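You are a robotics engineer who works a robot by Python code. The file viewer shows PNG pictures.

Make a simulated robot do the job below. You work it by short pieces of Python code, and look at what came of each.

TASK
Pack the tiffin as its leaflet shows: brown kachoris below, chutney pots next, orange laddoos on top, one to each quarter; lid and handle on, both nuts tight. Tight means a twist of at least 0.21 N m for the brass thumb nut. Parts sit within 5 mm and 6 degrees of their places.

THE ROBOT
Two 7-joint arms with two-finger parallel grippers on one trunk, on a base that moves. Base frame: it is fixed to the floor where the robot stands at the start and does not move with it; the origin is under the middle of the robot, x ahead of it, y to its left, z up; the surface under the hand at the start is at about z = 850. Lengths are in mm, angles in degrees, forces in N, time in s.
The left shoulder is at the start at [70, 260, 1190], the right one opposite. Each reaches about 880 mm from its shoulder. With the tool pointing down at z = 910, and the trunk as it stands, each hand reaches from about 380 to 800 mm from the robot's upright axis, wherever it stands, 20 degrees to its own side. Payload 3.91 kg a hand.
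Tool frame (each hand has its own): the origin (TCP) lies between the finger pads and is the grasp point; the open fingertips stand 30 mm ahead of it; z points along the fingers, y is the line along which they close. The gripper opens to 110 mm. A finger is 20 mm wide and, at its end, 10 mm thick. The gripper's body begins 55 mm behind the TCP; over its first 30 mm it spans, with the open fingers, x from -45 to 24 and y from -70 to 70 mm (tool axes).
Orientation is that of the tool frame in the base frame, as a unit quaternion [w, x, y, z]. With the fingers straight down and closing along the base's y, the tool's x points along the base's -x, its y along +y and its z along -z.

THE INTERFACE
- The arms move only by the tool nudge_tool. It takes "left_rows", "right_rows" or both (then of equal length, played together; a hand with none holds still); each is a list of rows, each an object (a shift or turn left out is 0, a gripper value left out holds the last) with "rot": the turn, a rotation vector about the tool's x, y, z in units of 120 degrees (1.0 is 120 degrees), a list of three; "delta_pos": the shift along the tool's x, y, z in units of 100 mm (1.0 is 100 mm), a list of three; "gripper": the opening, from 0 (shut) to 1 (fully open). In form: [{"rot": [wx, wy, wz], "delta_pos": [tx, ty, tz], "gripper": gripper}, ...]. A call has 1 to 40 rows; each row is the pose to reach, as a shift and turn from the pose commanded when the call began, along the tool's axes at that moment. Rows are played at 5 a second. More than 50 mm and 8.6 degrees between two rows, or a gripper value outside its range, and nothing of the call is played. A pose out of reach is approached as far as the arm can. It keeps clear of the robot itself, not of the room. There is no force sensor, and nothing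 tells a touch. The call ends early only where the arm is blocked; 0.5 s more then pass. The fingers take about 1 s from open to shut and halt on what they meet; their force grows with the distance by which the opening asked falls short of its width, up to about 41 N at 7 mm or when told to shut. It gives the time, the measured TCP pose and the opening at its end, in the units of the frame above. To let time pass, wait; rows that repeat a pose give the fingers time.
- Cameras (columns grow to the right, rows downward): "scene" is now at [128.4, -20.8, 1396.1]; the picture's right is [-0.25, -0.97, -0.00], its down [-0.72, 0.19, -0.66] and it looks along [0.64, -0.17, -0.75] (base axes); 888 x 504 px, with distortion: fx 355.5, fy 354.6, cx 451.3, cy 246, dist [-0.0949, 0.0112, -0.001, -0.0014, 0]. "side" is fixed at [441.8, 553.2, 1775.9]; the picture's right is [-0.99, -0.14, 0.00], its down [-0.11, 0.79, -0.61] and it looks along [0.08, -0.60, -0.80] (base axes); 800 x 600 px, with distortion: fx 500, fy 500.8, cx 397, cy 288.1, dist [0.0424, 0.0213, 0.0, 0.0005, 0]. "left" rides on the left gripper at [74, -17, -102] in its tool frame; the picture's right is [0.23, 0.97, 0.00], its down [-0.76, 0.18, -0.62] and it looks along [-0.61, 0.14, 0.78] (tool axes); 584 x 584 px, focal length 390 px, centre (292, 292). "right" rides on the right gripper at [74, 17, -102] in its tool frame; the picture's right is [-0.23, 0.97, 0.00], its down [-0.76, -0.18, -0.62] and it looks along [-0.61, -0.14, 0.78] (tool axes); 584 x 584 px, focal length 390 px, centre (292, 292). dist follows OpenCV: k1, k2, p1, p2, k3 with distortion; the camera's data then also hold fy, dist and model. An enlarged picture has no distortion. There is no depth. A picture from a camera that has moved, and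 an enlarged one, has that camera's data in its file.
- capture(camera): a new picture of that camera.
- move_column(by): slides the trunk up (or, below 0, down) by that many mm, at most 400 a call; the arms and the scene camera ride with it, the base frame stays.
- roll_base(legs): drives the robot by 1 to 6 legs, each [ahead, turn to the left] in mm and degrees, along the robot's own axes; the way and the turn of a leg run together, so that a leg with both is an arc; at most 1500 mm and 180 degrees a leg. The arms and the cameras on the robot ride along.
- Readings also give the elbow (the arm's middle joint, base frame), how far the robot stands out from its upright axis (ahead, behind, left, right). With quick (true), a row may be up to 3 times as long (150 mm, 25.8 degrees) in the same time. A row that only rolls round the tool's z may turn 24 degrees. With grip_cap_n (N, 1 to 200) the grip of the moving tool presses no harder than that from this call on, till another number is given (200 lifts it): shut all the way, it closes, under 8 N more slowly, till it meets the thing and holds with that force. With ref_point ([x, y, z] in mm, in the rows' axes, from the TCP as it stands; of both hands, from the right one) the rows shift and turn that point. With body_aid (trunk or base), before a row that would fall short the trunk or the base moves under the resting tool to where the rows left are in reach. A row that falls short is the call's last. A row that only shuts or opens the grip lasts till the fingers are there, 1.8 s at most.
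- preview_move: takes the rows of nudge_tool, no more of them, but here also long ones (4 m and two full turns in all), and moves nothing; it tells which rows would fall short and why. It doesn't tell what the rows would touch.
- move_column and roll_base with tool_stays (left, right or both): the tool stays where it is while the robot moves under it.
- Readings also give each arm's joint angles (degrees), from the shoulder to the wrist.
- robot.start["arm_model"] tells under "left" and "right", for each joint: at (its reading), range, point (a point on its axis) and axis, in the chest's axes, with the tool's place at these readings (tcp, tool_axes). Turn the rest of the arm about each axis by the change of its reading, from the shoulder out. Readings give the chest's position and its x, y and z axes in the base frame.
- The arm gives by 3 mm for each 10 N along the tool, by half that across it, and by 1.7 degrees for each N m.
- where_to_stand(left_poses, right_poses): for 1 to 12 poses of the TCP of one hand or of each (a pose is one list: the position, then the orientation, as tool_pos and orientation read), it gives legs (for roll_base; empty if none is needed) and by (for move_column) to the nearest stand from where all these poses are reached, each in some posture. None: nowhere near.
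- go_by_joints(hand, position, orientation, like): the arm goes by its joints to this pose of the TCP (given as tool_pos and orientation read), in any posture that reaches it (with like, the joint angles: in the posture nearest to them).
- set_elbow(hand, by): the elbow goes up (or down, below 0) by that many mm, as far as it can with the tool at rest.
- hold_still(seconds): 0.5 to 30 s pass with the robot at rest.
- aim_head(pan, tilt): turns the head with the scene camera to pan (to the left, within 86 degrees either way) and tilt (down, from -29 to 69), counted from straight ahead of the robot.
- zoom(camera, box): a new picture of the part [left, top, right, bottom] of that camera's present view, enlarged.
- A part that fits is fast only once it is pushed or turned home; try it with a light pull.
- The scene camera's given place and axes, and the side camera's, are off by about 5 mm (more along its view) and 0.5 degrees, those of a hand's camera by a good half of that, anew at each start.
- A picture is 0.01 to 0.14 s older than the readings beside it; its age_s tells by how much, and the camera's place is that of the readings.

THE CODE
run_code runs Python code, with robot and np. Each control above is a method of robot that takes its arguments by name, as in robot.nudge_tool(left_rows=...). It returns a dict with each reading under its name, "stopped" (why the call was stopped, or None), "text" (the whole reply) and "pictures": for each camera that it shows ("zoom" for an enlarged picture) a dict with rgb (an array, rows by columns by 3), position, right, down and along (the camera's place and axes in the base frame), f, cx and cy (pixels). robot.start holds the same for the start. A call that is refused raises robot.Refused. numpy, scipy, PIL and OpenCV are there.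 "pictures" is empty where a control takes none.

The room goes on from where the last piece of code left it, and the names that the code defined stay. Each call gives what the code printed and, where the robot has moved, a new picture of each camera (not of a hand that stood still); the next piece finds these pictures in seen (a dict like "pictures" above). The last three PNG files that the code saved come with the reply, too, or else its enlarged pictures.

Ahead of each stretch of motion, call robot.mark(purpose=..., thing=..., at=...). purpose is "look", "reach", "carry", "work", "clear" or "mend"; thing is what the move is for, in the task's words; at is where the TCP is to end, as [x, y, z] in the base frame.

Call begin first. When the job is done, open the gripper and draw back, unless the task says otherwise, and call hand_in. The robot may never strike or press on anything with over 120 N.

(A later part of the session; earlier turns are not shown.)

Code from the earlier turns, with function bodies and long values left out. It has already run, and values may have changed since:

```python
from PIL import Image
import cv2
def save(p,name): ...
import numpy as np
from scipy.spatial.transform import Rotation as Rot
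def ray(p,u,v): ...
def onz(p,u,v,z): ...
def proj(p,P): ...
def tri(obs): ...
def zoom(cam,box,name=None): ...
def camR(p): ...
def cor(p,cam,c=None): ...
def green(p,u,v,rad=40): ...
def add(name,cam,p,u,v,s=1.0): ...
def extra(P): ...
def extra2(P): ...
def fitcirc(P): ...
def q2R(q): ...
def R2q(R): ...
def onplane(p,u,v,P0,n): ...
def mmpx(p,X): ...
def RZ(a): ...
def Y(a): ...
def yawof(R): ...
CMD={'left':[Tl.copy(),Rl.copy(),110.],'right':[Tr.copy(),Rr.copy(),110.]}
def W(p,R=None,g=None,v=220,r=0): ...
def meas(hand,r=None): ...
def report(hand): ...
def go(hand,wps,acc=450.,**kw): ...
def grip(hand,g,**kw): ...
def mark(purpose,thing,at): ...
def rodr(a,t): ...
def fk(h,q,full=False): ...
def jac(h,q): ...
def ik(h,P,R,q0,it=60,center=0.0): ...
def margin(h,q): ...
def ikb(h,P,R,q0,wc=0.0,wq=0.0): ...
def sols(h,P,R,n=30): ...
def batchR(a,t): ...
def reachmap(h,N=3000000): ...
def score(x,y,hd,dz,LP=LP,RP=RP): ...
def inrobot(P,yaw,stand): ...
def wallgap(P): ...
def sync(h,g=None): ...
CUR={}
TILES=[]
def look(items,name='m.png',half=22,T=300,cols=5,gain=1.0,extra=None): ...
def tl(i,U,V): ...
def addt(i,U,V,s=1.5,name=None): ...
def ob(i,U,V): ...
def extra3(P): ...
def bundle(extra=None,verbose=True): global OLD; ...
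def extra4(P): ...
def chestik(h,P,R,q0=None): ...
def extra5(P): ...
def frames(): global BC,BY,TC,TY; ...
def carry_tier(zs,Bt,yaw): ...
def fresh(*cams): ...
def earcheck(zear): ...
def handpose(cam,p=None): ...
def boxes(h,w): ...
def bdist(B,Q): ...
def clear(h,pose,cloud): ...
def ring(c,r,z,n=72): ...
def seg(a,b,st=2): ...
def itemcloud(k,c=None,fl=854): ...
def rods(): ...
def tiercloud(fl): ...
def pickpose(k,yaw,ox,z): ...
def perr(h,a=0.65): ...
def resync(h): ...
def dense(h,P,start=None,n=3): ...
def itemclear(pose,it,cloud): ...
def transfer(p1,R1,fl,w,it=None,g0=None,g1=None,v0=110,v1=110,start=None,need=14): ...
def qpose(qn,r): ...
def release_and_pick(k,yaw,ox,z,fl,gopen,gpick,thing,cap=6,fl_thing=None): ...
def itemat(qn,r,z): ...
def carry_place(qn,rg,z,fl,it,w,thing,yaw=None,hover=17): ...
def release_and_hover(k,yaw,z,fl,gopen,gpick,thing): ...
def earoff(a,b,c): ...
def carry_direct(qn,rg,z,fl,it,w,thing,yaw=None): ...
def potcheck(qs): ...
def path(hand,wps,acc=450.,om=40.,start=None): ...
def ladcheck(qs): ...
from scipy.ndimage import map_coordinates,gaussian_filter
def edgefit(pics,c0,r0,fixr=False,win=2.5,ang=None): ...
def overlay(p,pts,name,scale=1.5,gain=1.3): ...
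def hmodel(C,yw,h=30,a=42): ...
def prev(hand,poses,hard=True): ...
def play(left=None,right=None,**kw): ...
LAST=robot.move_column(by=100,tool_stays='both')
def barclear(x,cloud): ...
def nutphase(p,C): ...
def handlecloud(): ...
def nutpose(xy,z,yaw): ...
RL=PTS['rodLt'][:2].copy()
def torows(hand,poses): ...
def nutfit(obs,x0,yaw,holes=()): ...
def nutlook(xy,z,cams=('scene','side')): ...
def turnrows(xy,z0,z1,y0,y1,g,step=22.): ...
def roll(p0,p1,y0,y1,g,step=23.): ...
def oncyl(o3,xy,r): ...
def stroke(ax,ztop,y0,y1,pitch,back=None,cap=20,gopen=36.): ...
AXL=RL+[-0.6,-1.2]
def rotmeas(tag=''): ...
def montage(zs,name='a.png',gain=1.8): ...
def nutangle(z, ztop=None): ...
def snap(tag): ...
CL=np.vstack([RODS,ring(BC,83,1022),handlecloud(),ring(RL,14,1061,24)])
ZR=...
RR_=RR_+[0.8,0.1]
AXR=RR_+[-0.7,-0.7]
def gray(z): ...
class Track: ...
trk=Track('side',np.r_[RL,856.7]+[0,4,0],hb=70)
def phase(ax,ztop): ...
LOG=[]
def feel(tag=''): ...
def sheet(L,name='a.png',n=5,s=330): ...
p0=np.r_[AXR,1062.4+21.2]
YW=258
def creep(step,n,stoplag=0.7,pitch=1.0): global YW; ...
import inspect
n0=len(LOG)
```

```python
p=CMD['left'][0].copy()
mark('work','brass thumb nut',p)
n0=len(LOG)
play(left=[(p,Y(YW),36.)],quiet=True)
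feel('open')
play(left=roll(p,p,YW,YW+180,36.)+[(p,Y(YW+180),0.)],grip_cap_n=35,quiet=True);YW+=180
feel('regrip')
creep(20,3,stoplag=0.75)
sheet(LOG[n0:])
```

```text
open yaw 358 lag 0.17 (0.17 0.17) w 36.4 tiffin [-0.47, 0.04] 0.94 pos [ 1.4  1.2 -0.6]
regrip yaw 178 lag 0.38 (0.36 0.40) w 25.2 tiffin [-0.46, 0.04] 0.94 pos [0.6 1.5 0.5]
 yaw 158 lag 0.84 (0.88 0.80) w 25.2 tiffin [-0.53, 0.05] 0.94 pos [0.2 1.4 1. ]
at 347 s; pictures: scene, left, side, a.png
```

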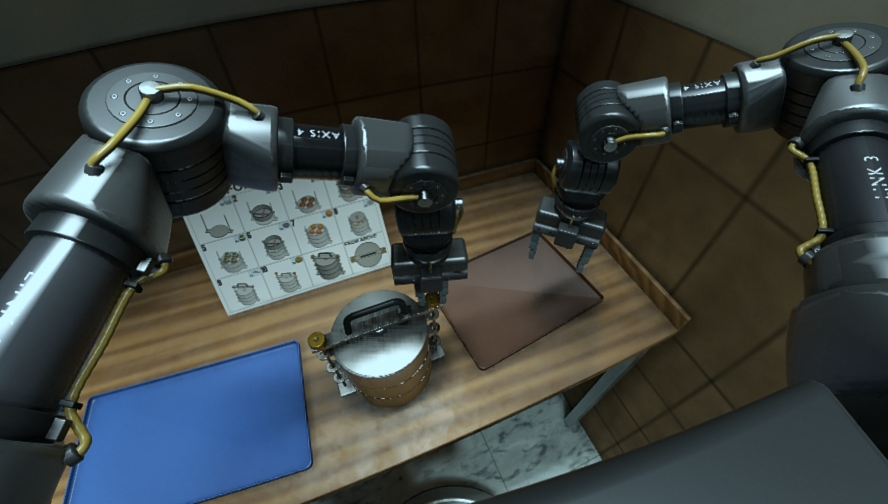

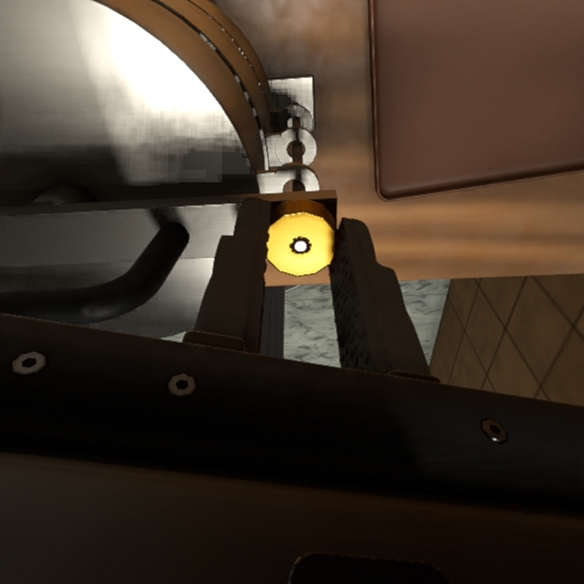

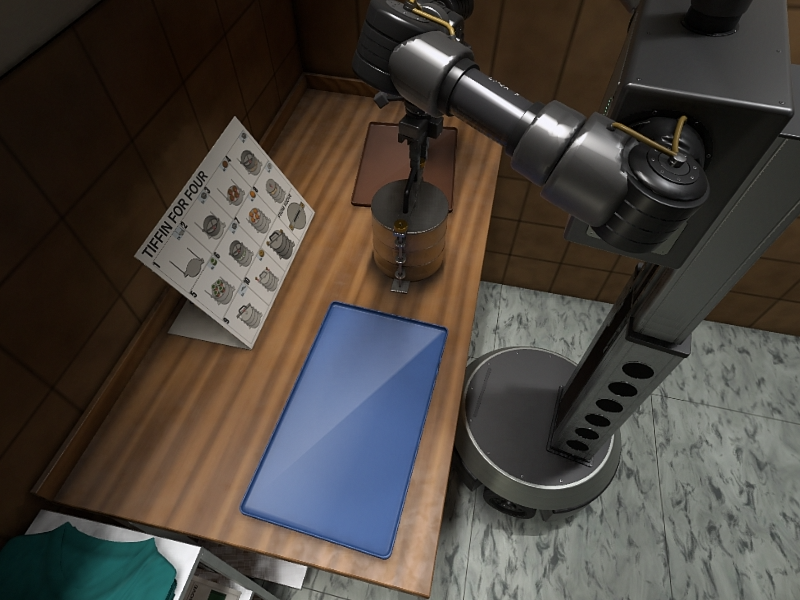

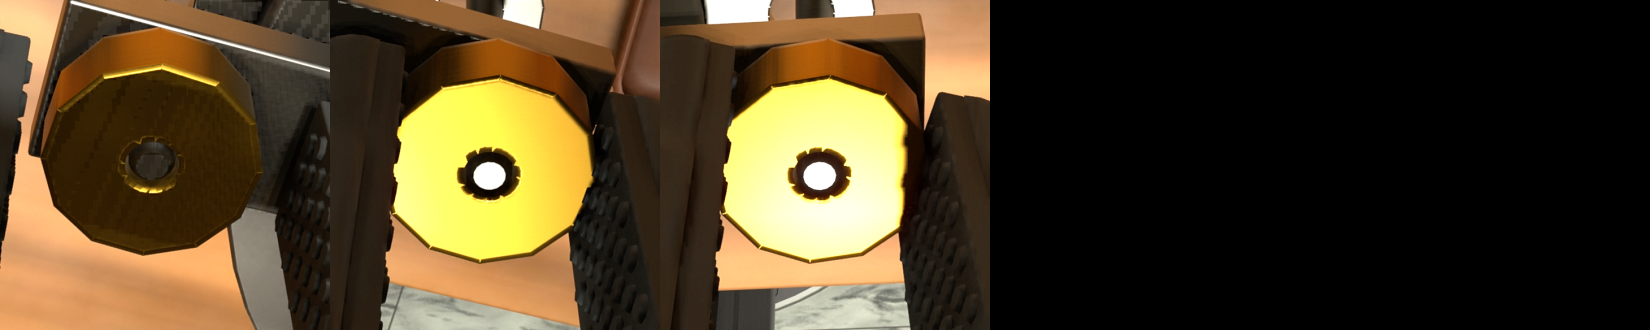

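```python
print(LOG[-1]['full'].keys())
for l in LOG[-8:]: print(round(l['yaw']%360), l['full']['position'])
A=LOG[n0-1]['full'];B=LOG[n0]['full']
Image.fromarray(np.hstack([A['rgb'],B['rgb'],LOG[-2]['full']['rgb']])).save('a.png')
print(LAST['text'])
```

```text
dict_keys(['position', 'right', 'down', 'along', 'f', 'cx', 'cy', 'age_s', 'rgb'])
78 [ 514.7 -421.9 1186.9]
58 [ 488.2 -418.5 1186.5]
38 [ 466.4 -405.3 1187.1]
18 [ 447.8 -384.9 1185.5]
358 [ 439.7 -361.7 1185.6]
358 [ 439.2 -361.  1183.7]
178 [ 587.  -330.4 1184.9]
158 [ 587.  -355.9 1185.9]
time_s: 347.4
left_tool_pos: [512.5, -346.4, 1083.4]
left_orientation: [0.001, 0.983, -0.184, 0.0]
left_gripper_width: 25.2
left_joint angles: [101.3, -11.8, -109.7, 86.3, -68.5, 12.3, 1.1]
left_elbow: [532.6, -121.1, 1423.5]
right_tool_pos: [478.4, -591.3, 1085.7]
right_orientation: [-0.004, 0.909, -0.417, 0.0]
right_gripper_width: 79.9
right_joint angles: [109.4, 41.3, -124.6, 111.5, -64.5, 6.0, 12.6]
right_elbow: [312.0, -730.2, 1447.8]
left joints allow a turn about the tool's z of: [170.0, -170.0]
trunk travel left (down, up): [-875.0, 65.0]
robot x, y, heading: [82.3, -163.9, -13.6]
stands out: [564.0, 284.0, 327.0, 571.0]
chest position: [80.7, -169.4, 1363.5]
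chest axes: [[0.9714, -0.2374, -0.0003], [0.2374, 0.9714, 0.0006], [0.0002, -0.0007, 1.0]]
head pan, tilt: [-14.7, 48.3]
at 347 s; pictures: a.png
```

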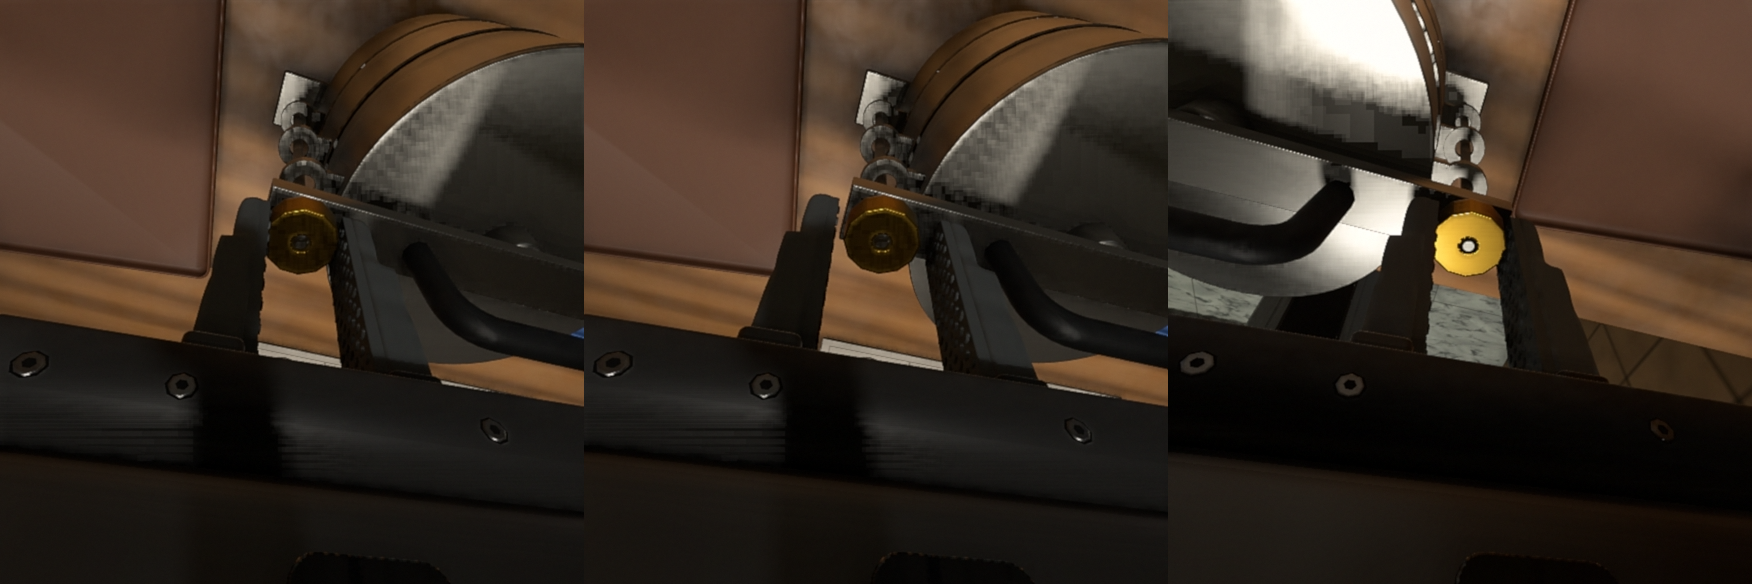

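```python
from scipy.optimize import least_squares
from scipy.ndimage import map_coordinates, gaussian_filter
def campose(c): return np.array(c['position'],float),np.array([c['right'],c['down'],c['along']],float).T
def spring(A,B,polys):
    """hand motion between pictures A and B, by photometric fit on flat patches (polygon, z)"""
    ga=gaussian_filter(np.log(A['rgb'].astype(float).mean(2)+15),1.2);gb=gaussian_filter(np.log(B['rgb'].astype(float).mean(2)+15),1.2)
    c,R=campose(A);f=A['f'];X=[];V=[];K=[]
    for k,(poly,z) in enumerate(polys):
        m=np.zeros(ga.shape,np.uint8);cv2.fillPoly(m,[np.array(poly,np.int32)],1)
        v,u=np.nonzero(m);s=(u+v)%2==0;u=u[s];v=v[s]
        d=(R@np.c_[(u+.5-A['cx'])/f,(v+.5-A['cy'])/f,np.ones(len(u))].T).T
        X.append(c+d*((z-c[2])/d[:,2])[:,None]);V.append(ga[v,u]);K.append(np.full(len(u),k))
    X=np.vstack(X);V=np.concatenate(V);K=np.concatenate(K)
    p0=CMD['left'][0]
    def res(x):
        Q=Rot.from_rotvec(np.radians(x[:3])).as_matrix();c2=p0+Q@(c-p0)+x[3:6];R2=Q@R
        q=(X-c2)@R2;u=q[:,0]/q[:,2]*f+A['cx']-.5;v=q[:,1]/q[:,2]*f+A['cy']-.5
        return map_coordinates(gb,[v,u],order=1,mode='nearest')-V-x[6]
    r=least_squares(res,np.zeros(7),loss='soft_l1',f_scale=.03,diff_step=None,x_scale=[.1,.1,.1,.3,.3,.3,.02])
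    return r.x,np.std(r.fun)
polys=[([(10,10),(270,10),(255,180),(205,285),(10,260)],853),([(275,70),(322,75),(305,100),(272,125)],853),([(350,185),(420,110),(575,48),(575,205),(470,215)],1030),([(275,178),(575,255),(575,275),(340,205)],1046)]
x,s=spring(A,B,polys);print(np.round(x,3).tolist(),s)
```

```text
[0.574, -0.022, -0.198, 0.233, -0.549, -0.122, 0.013] 0.11790835831637857
at 347 s; pictures: none, as the robot has not moved
```

```python
n1=len(LOG)
mark('work','brass thumb nut',CMD['left'][0])
creep(15,2,stoplag=1.15)
sheet(LOG[n1-2:],n=4)
```

```text
yaw 143 lag 1.33 (1.30 1.36) w 25.2 tiffin [-0.66, 0.03] 0.93 pos [1.  0.4 0.6]
at 348 s; pictures: scene, left, side, a.png
```

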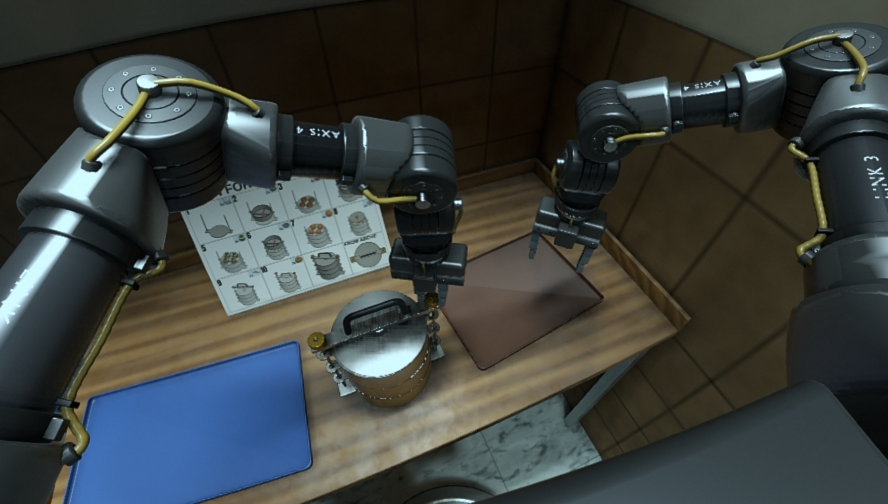

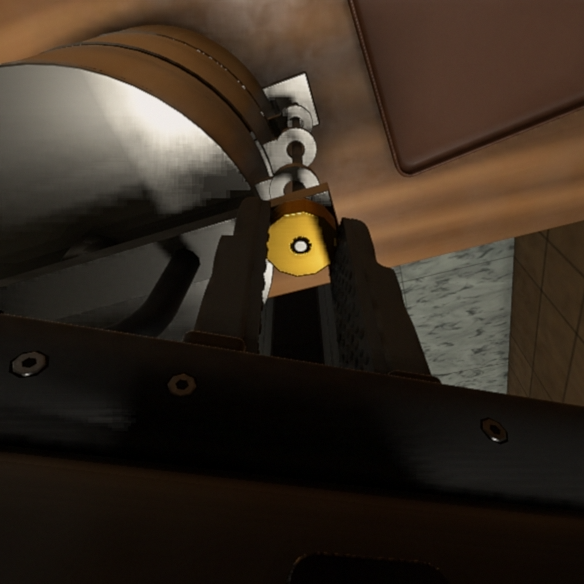

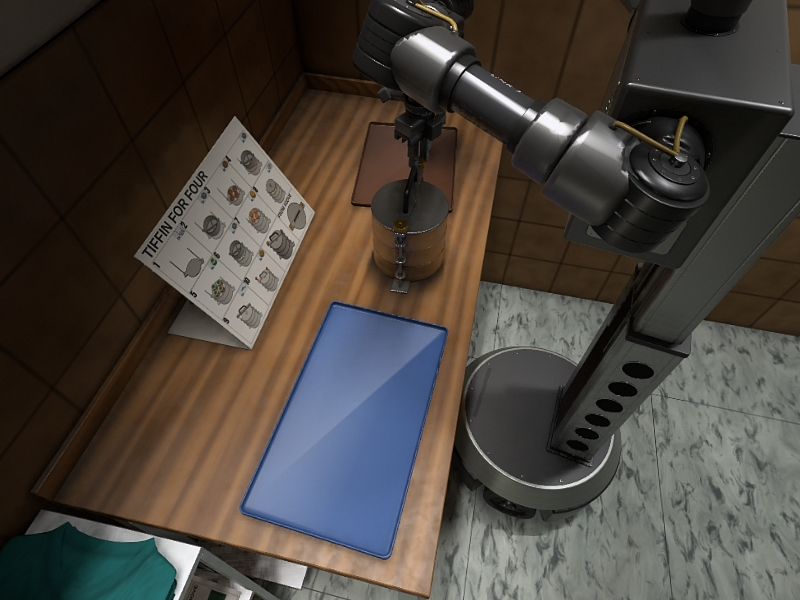

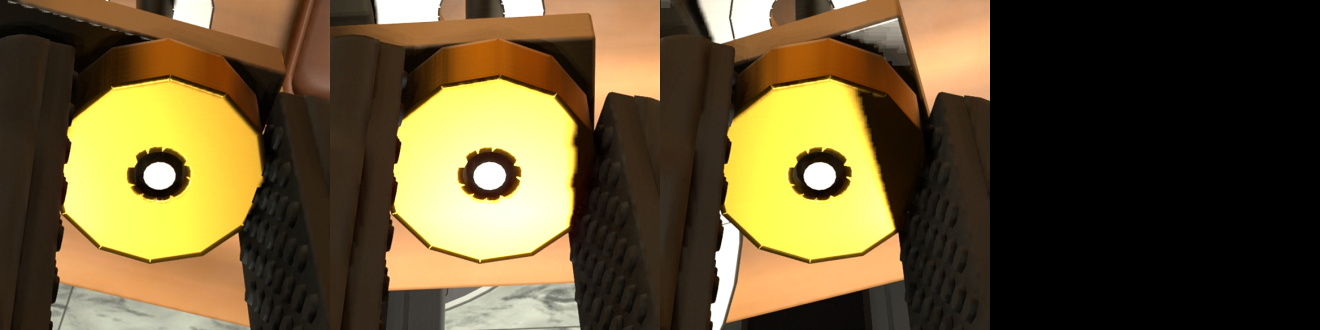

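```python
p=CMD['left'][0].copy()
mark('clear','brass thumb nut',p)
print(LAST['left_joint angles'])
play(left=[(p,Y(YW),36.)],quiet=True)
feel('open');print(LAST['left_joint angles'])
A=LOG[-2]['full'];B=LOG[-1]['full']
polys=[([(335,5),(578,5),(578,195),(400,235),(385,200)],853),([(268,85),(305,70),(322,122),(312,125),(300,100)],853),([(5,55),(100,60),(200,110),(250,180),(5,260)],1030),([(5,275),(235,205),(230,225),(5,300)],1046)]
x,s=spring(A,B,polys);print(np.round(x,3).tolist(),s)
sheet(LOG[-2:],n=2,s=500)
```

```text
[102.4, -12.0, -111.5, 86.9, -66.2, 13.4, -12.5]
open yaw 143 lag 0.11 (0.16 0.06) w 36.5 tiffin [-0.63, 0.03] 0.93 pos [0.1 2.5 0.8]
[102.7, -12.4, -111.8, 86.8, -66.4, 13.6, -13.5]
[0.388, -0.212, -1.339, 0.37, 2.145, -0.056, 0.06] 0.05960252066732976
at 349 s; pictures: scene, left, side, a.png
```

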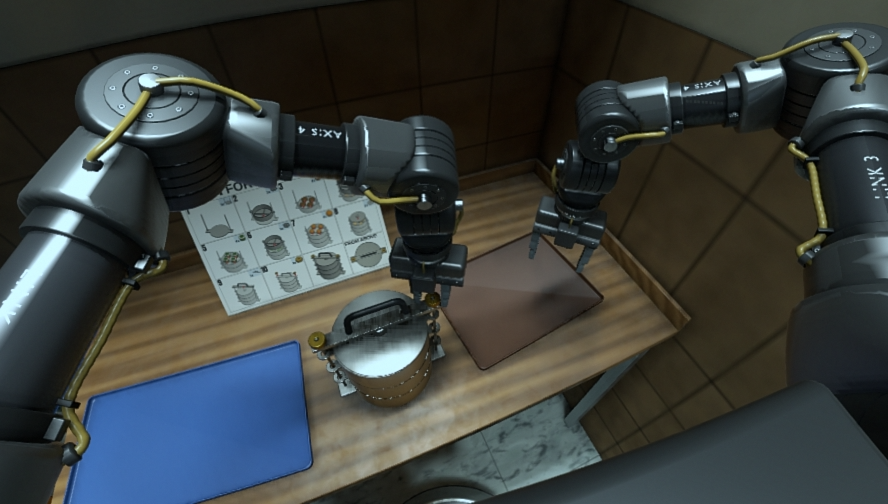

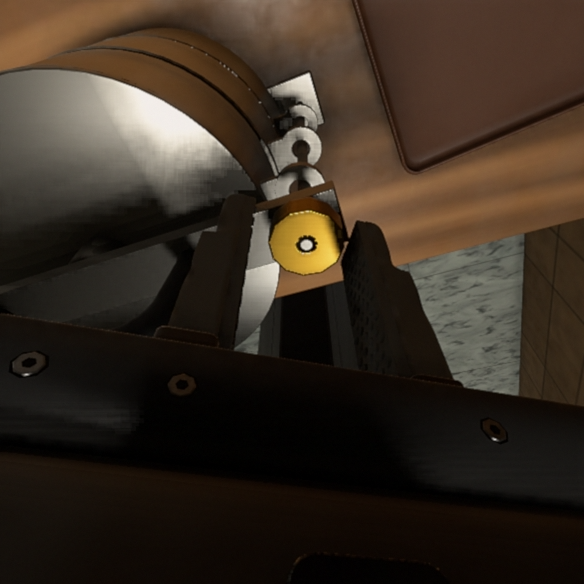

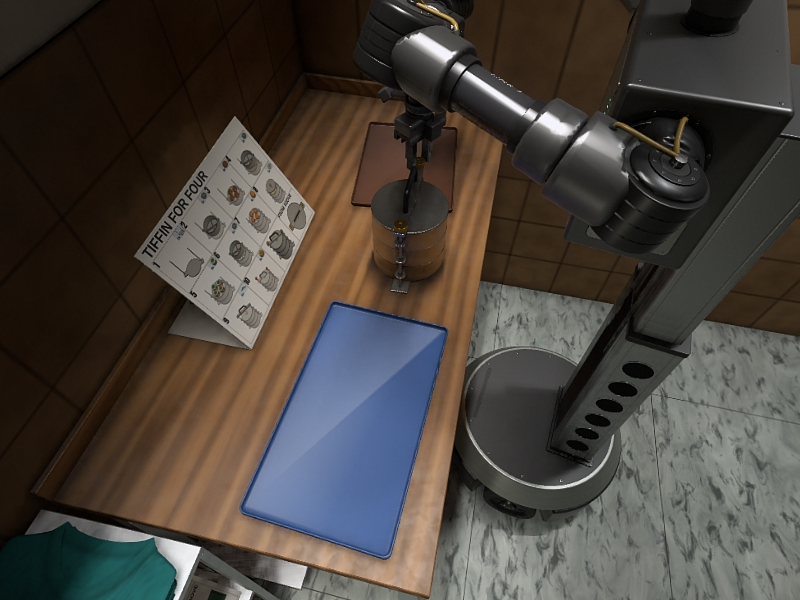

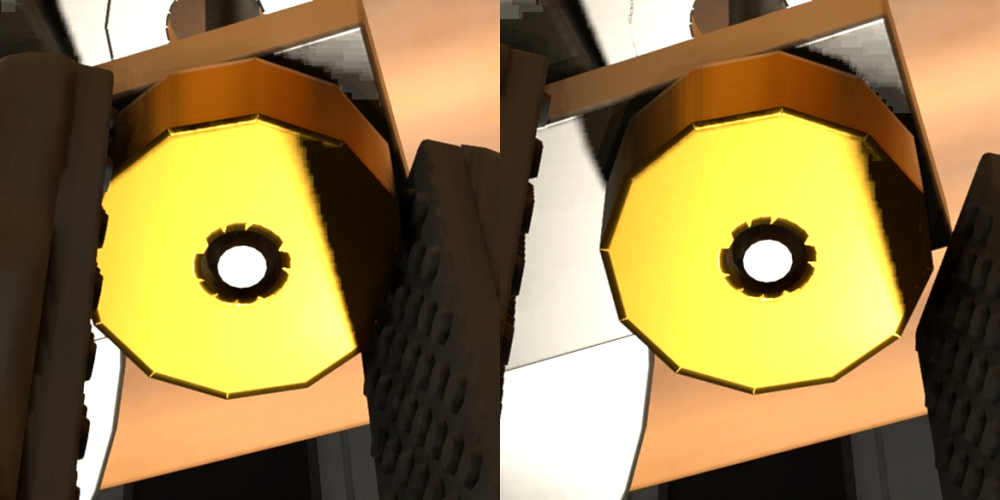

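```python
fresh()
look([(c,'nut',np.r_[xy,1061.]) for xy in (RL,RR_) for c in ('scene','side')],T=400,half=28,gain=1.4)
```

```text
at 349 s; pictures: m.png
```

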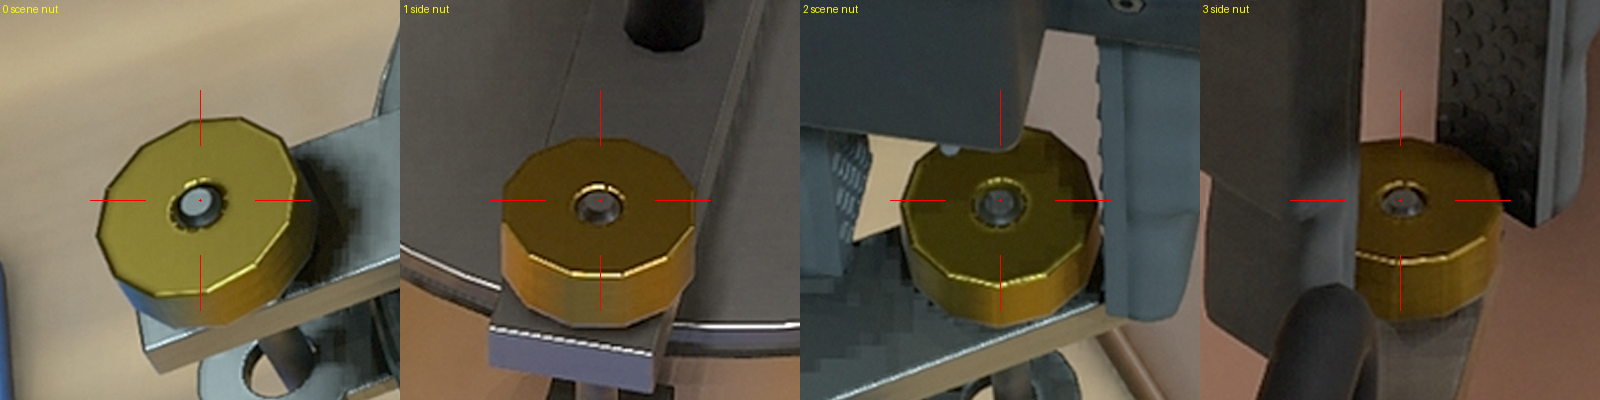

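```python
p=CMD['left'][0].copy();YW=164
pe=np.r_[AXL+[-0.2,0.3],1082.0]
P=path('left',[W(np.r_[p[:2],1150],Y(143),36.,v=160,r=28),W(np.r_[pe[:2],1150],Y(YW),36.,v=220,r=28),W(np.r_[pe[:2],1100],Y(YW),36.,v=120),W(pe,Y(YW),36.,v=60)])
for q in P: print(q[0],round(yawof(q[1])),round(clear('left',q,CL),1))
prev('left',P)
```

```text
[ 512.  -347.2 1090.6] 143 14.1
[ 512.  -347.2 1114.6] 143 16.9
[ 512.4 -340.2 1143.1] 143 26.5
[ 514.9 -304.3 1150. ] 148 28.0
[ 517.8 -262.9 1150. ] 152 28.0
[ 520.7 -221.4 1150. ] 156 28.0
[ 523.6 -180.5 1150. ] 161 28.0
[ 525.4 -153.7 1141.4] 164 24.2
[ 525.8 -148.1 1119.9] 164 14.6
[ 525.8 -148.1 1100.7] 164 10.1
[ 525.8 -148.1 1089.3] 164 2.9
[ 525.8 -148.1 1082. ] 164 2.9
every row is in reach
at 349 s; pictures: scene, side
```

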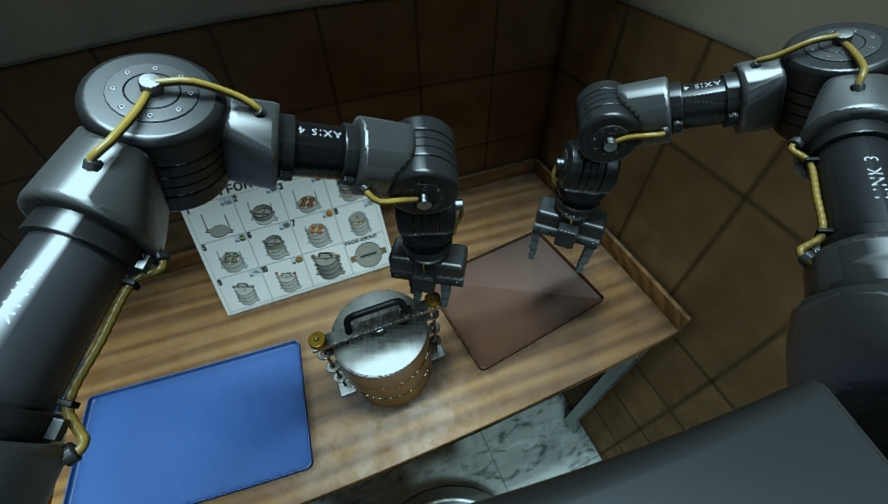

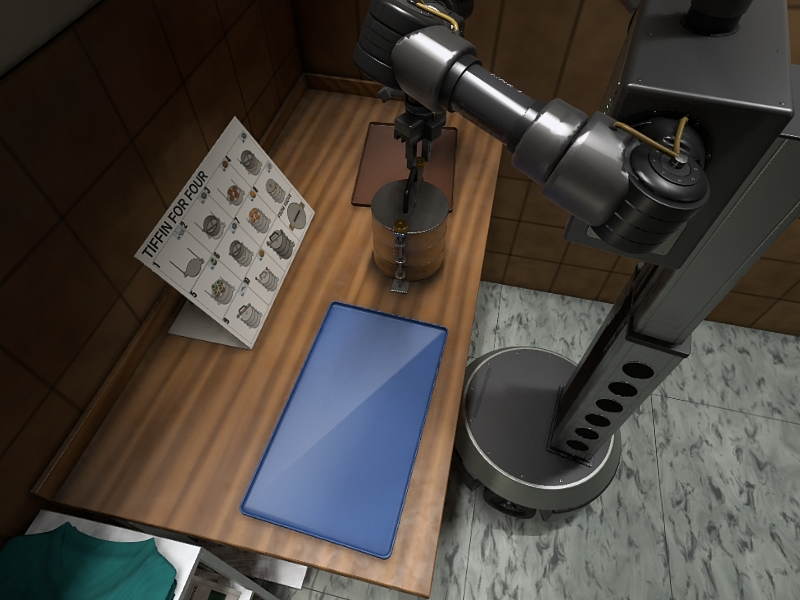

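```python
P=path('left',[W(np.r_[p[:2],1150],Y(143),36.,v=160,r=28),W(np.r_[pe[:2],1150],Y(YW),43.,v=220,r=28),W(np.r_[pe[:2],1100],Y(YW),43.,v=120),W(pe,Y(YW),43.,v=60)])
cl=[round(clear('left',q,CL),1) for q in P];print(cl)
assert min(cl)>4
mark('reach','brass thumb nut',pe)
play(left=P)
nutlook(RL,1060.7)
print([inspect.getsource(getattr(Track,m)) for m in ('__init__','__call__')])
```

```text
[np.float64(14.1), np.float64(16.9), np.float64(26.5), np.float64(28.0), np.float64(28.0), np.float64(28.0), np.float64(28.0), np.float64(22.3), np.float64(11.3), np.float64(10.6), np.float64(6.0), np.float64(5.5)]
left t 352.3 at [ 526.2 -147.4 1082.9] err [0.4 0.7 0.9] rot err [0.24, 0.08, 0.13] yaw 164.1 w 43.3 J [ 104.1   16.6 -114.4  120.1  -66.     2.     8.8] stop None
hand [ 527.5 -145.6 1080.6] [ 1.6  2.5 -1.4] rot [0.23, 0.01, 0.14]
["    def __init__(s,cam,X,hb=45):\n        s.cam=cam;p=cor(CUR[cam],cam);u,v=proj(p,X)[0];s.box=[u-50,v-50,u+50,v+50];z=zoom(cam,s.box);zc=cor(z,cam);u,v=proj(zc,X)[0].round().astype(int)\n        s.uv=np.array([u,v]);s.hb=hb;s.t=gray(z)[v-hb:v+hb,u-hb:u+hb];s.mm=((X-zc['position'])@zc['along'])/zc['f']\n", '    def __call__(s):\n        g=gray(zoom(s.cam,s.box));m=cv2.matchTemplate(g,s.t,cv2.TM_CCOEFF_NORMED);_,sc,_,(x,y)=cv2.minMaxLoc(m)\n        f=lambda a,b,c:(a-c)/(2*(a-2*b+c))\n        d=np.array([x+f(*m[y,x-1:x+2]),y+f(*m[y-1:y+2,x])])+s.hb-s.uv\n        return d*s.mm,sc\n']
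at 352 s; pictures: scene, left, side, m.png
```

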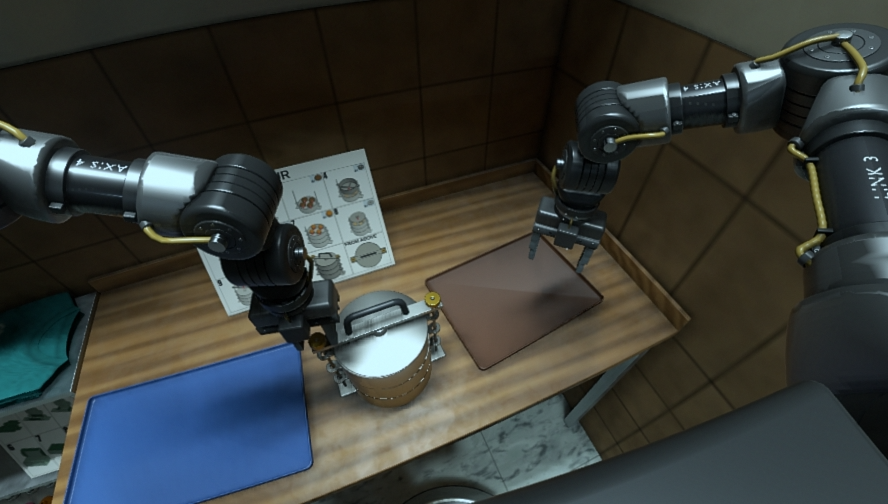

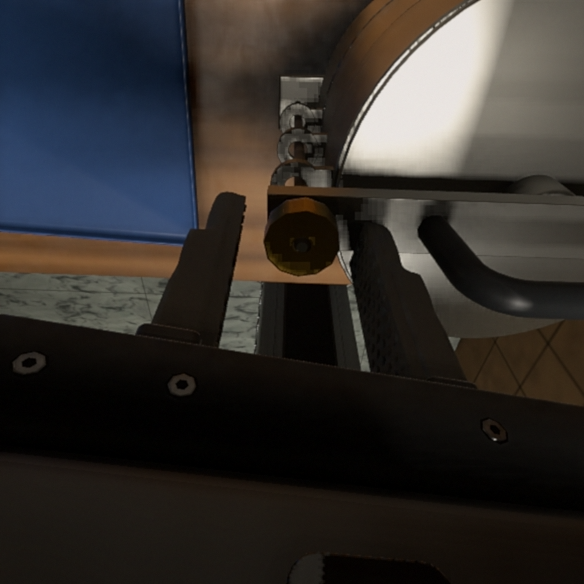

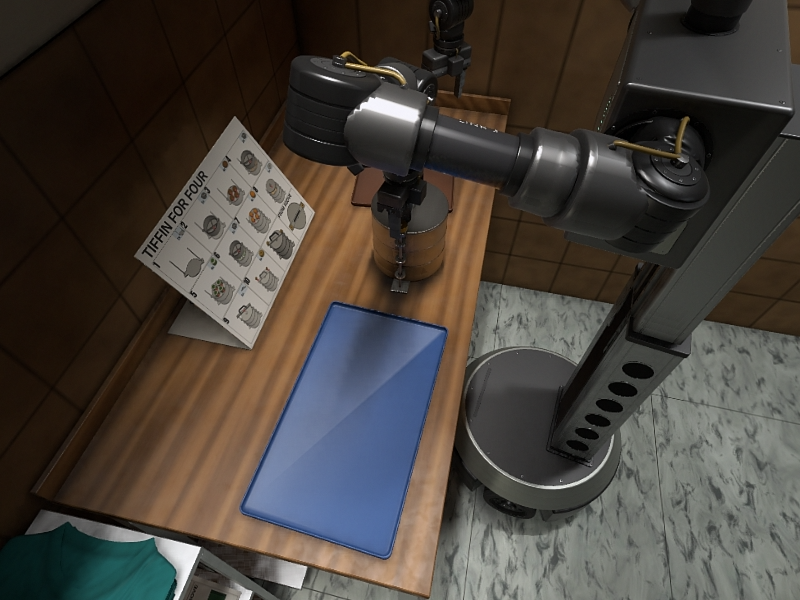

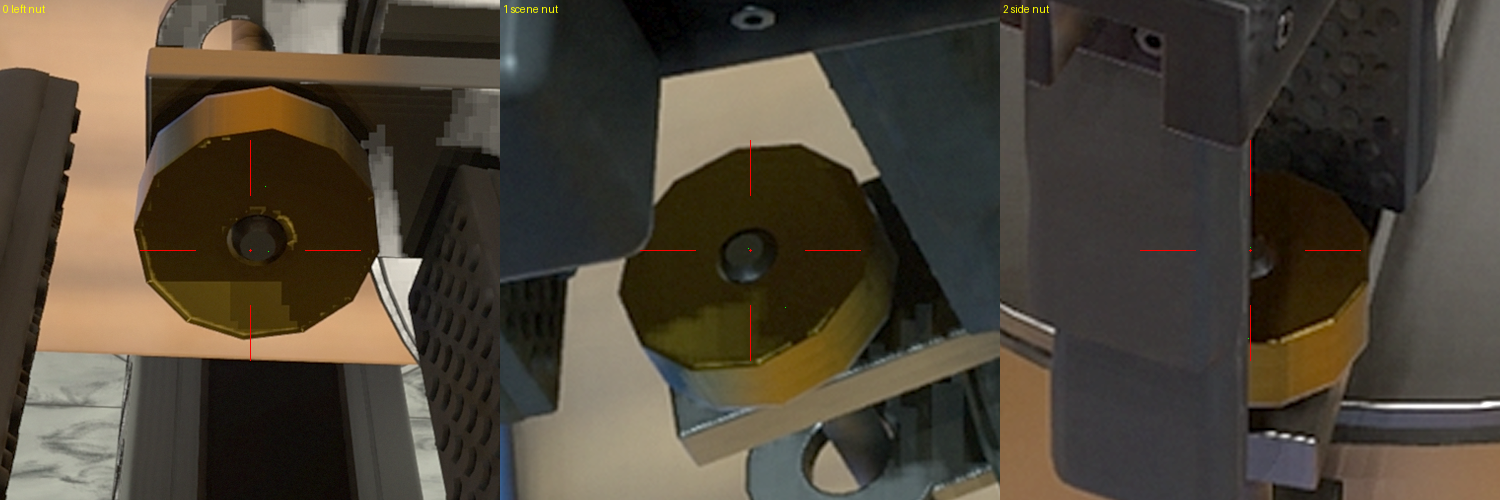

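```python
trk=Track('scene',np.r_[RR_,1061.],70)
n2=len(LOG)
feel('open')
mark('work','brass thumb nut',pe)
play(left=[(pe,Y(YW),0.)]+roll(pe,pe,YW,YW-15,0.),grip_cap_n=35,quiet=True);YW-=15
lag,d=feel()
if lag<1.0 and d<1.5: creep(15,4,stoplag=1.0)
sheet(LOG[n2:],n=3,s=400)
```

```text
open yaw 164 lag 0.14 (0.14 0.13) w 43.3 tiffin [-0.0, 0.0] 1.0 pos [ 1.   1.6 -0.2]
 yaw 149 lag 0.39 (0.41 0.37) w 26.6 tiffin [0.21, 0.61] 0.99 pos [0.9 0.7 0.3]
 yaw 134 lag 0.39 (0.43 0.35) w 25.2 tiffin [0.27, 0.4] 0.99 pos [ 0.4  1.5 -0.1]
 yaw 119 lag 1.01 (1.02 1.00) w 25.4 tiffin [-0.17, 0.6] 0.98 pos [ 0.3  1.4 -0.3]
at 357 s; pictures: scene, left, side, a.png
```

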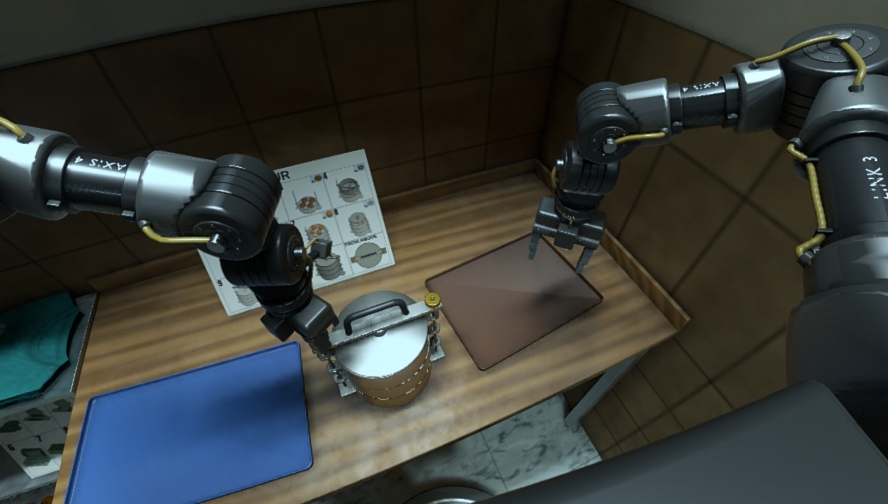

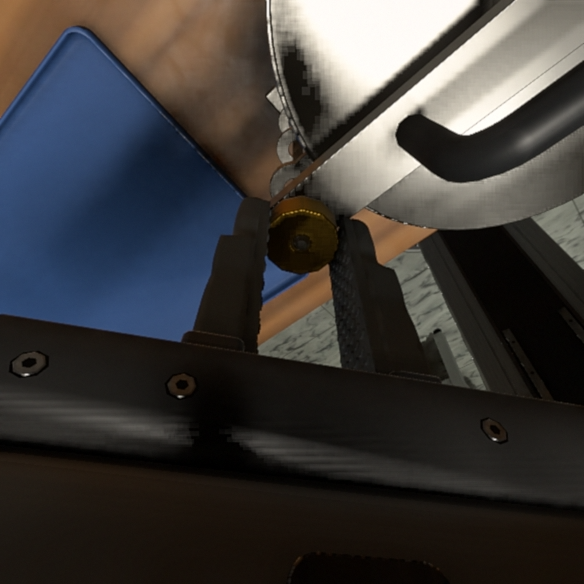

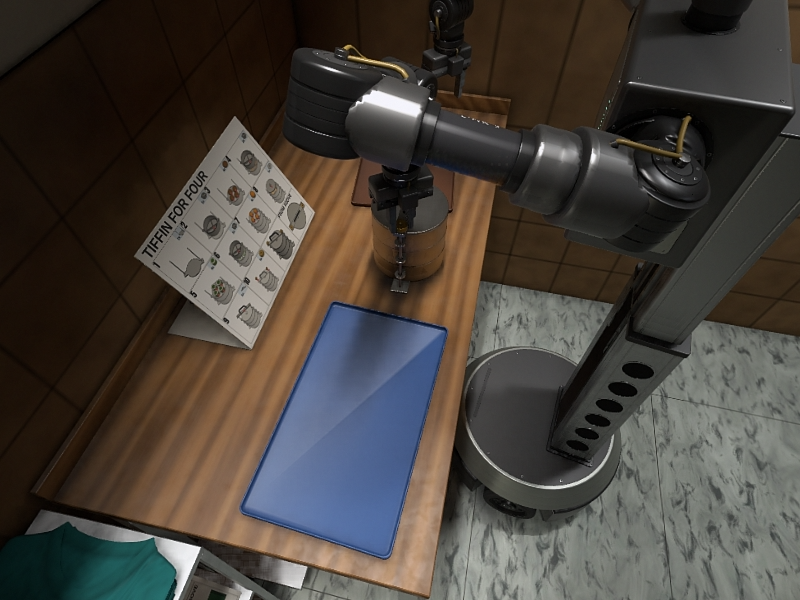

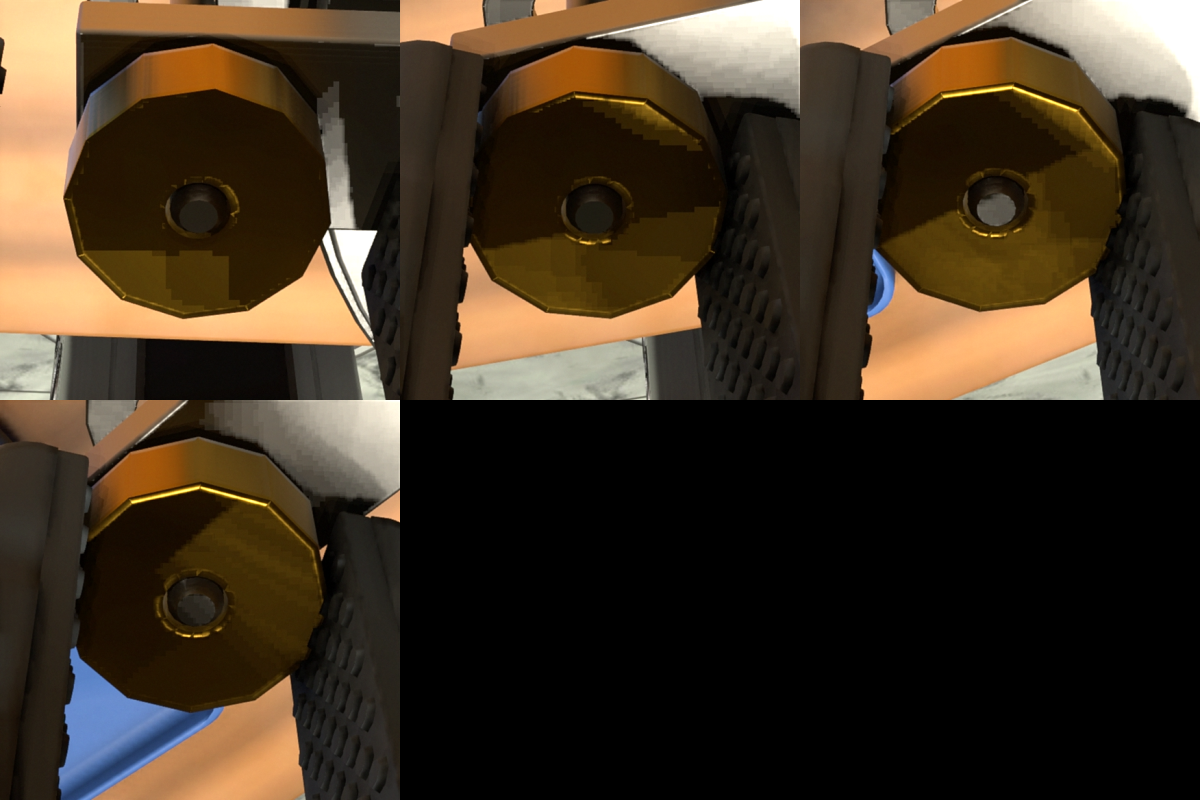

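```python
mark('work','brass thumb nut',CMD['left'][0])
creep(9,1);print(LAST['left_joint angles'])
p=CMD['left'][0].copy()
mark('clear','brass thumb nut',p)
play(left=[(p,Y(YW),43.)],quiet=True)
feel('open');print(LAST['left_joint angles'])
A=LOG[-2]['full'];B=LOG[-1]['full']
polys=[([(5,5),(240,5),(240,180),(200,230),(180,320),(5,305)],853),([(285,10),(430,5),(310,150)],1030),([(330,165),(480,10),(570,10),(570,170),(400,215)],1040)]
x,s=spring(A,B,polys);print(np.round(x,3).tolist(),s)
sheet(LOG[-3:],n=3,s=450)
```

```text
yaw 110 lag 0.72 (0.75 0.68) w 26.3 tiffin [0.09, 0.31] 0.99 pos [ 0.8  1.6 -0.3]
[106.1, 15.9, -117.4, 120.5, -62.7, 2.3, -44.1]
open yaw 110 lag 0.19 (0.19 0.20) w 43.5 tiffin [0.11, 0.24] 0.98 pos [ 1.2  0.7 -0. ]
[106.0, 15.8, -117.4, 120.4, -62.7, 2.3, -44.7]
[-0.058, -0.002, -0.408, -0.097, -0.25, -0.06, -0.024] 0.10782656921807351
at 359 s; pictures: scene, left, side, a.png
```

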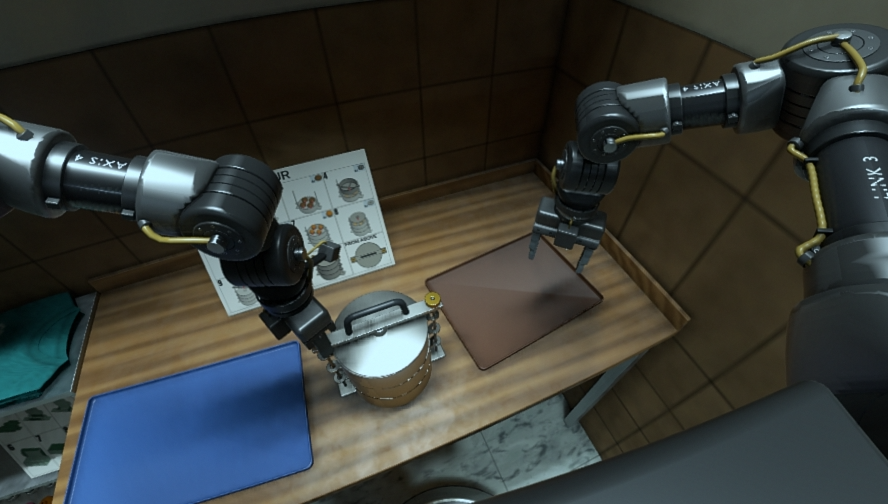

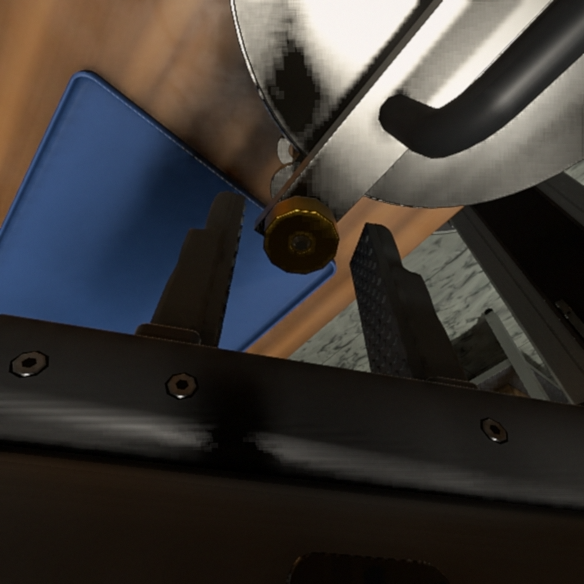

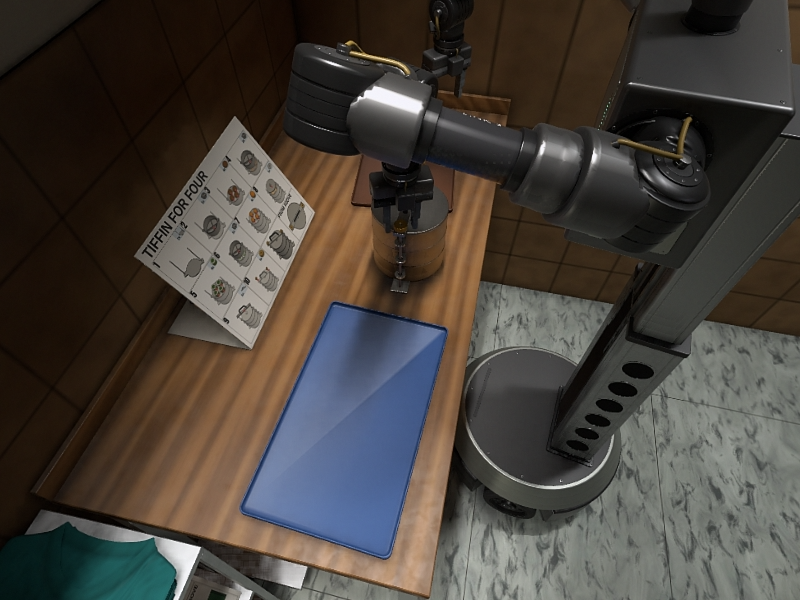

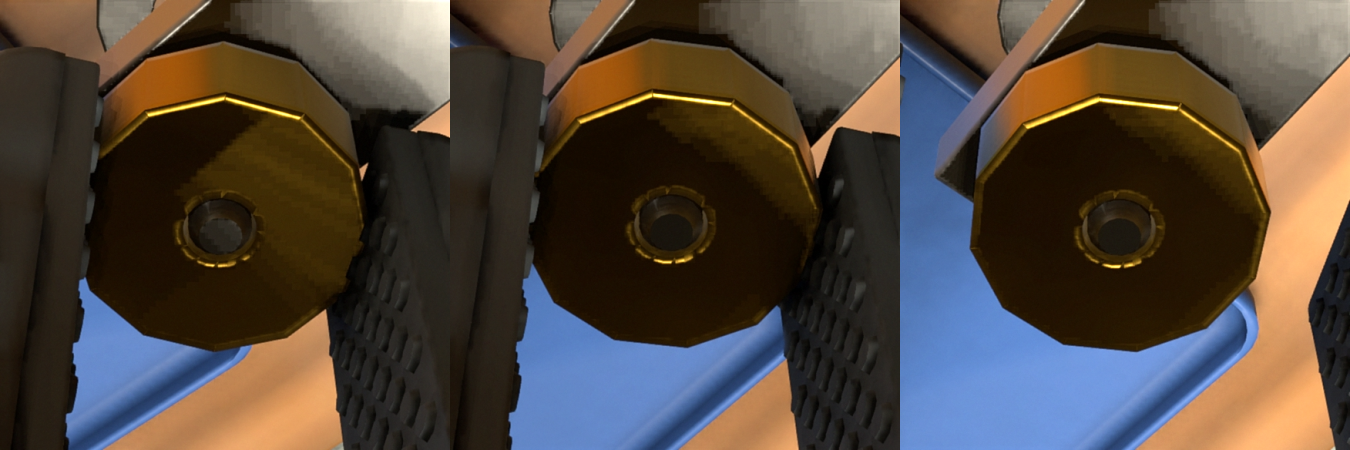

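```python
p=CMD['left'][0].copy()
pe=np.array([550,0,1170.])
P=path('left',[W(np.r_[p[:2],1140],Y(YW),43.,v=160,r=28),W(pe,Y(YW),90.,v=220)])
cl=[round(float(clear('left',q,CL)),1) for q in P];print(cl)
assert min(cl)>4
prev('left',P)
mark('clear','brass thumb nut',pe)
play(left=P)
fresh()
look([(c,'nut',np.r_[xy,1061.]) for xy in (RL,RR_) for c in ('scene','side')],T=400,half=35,gain=1.4,extra=[np.r_[RL,1046.5],np.r_[RR_,1046.5]])
a=zoom('scene',[290,270,470,420]);b=zoom('side',[345,160,475,305])
Image.fromarray(np.hstack([cv2.resize(np.clip(z['rgb']*1.3,0,255).astype(np.uint8),(int(800*z['rgb'].shape[1]/z['rgb'].shape[0]),800)) for z in (a,b)])).save('a.png')
```

```text
[6.5, 21.6, 44.3, 60.4, 82.7, 109.3, 127.2, 133.5]
every row is in reach
left t 360.8 at [ 550.     2.6 1169.5] err [ 0.   2.6 -0.5] rot err [-0.25, 0.04, 0.11] yaw 110.1 w 89.6 J [ 121.    41.6 -119.1  131.   -69.3   12.2  -60.3] stop None
at 361 s; pictures: scene, left, side, m.png
```

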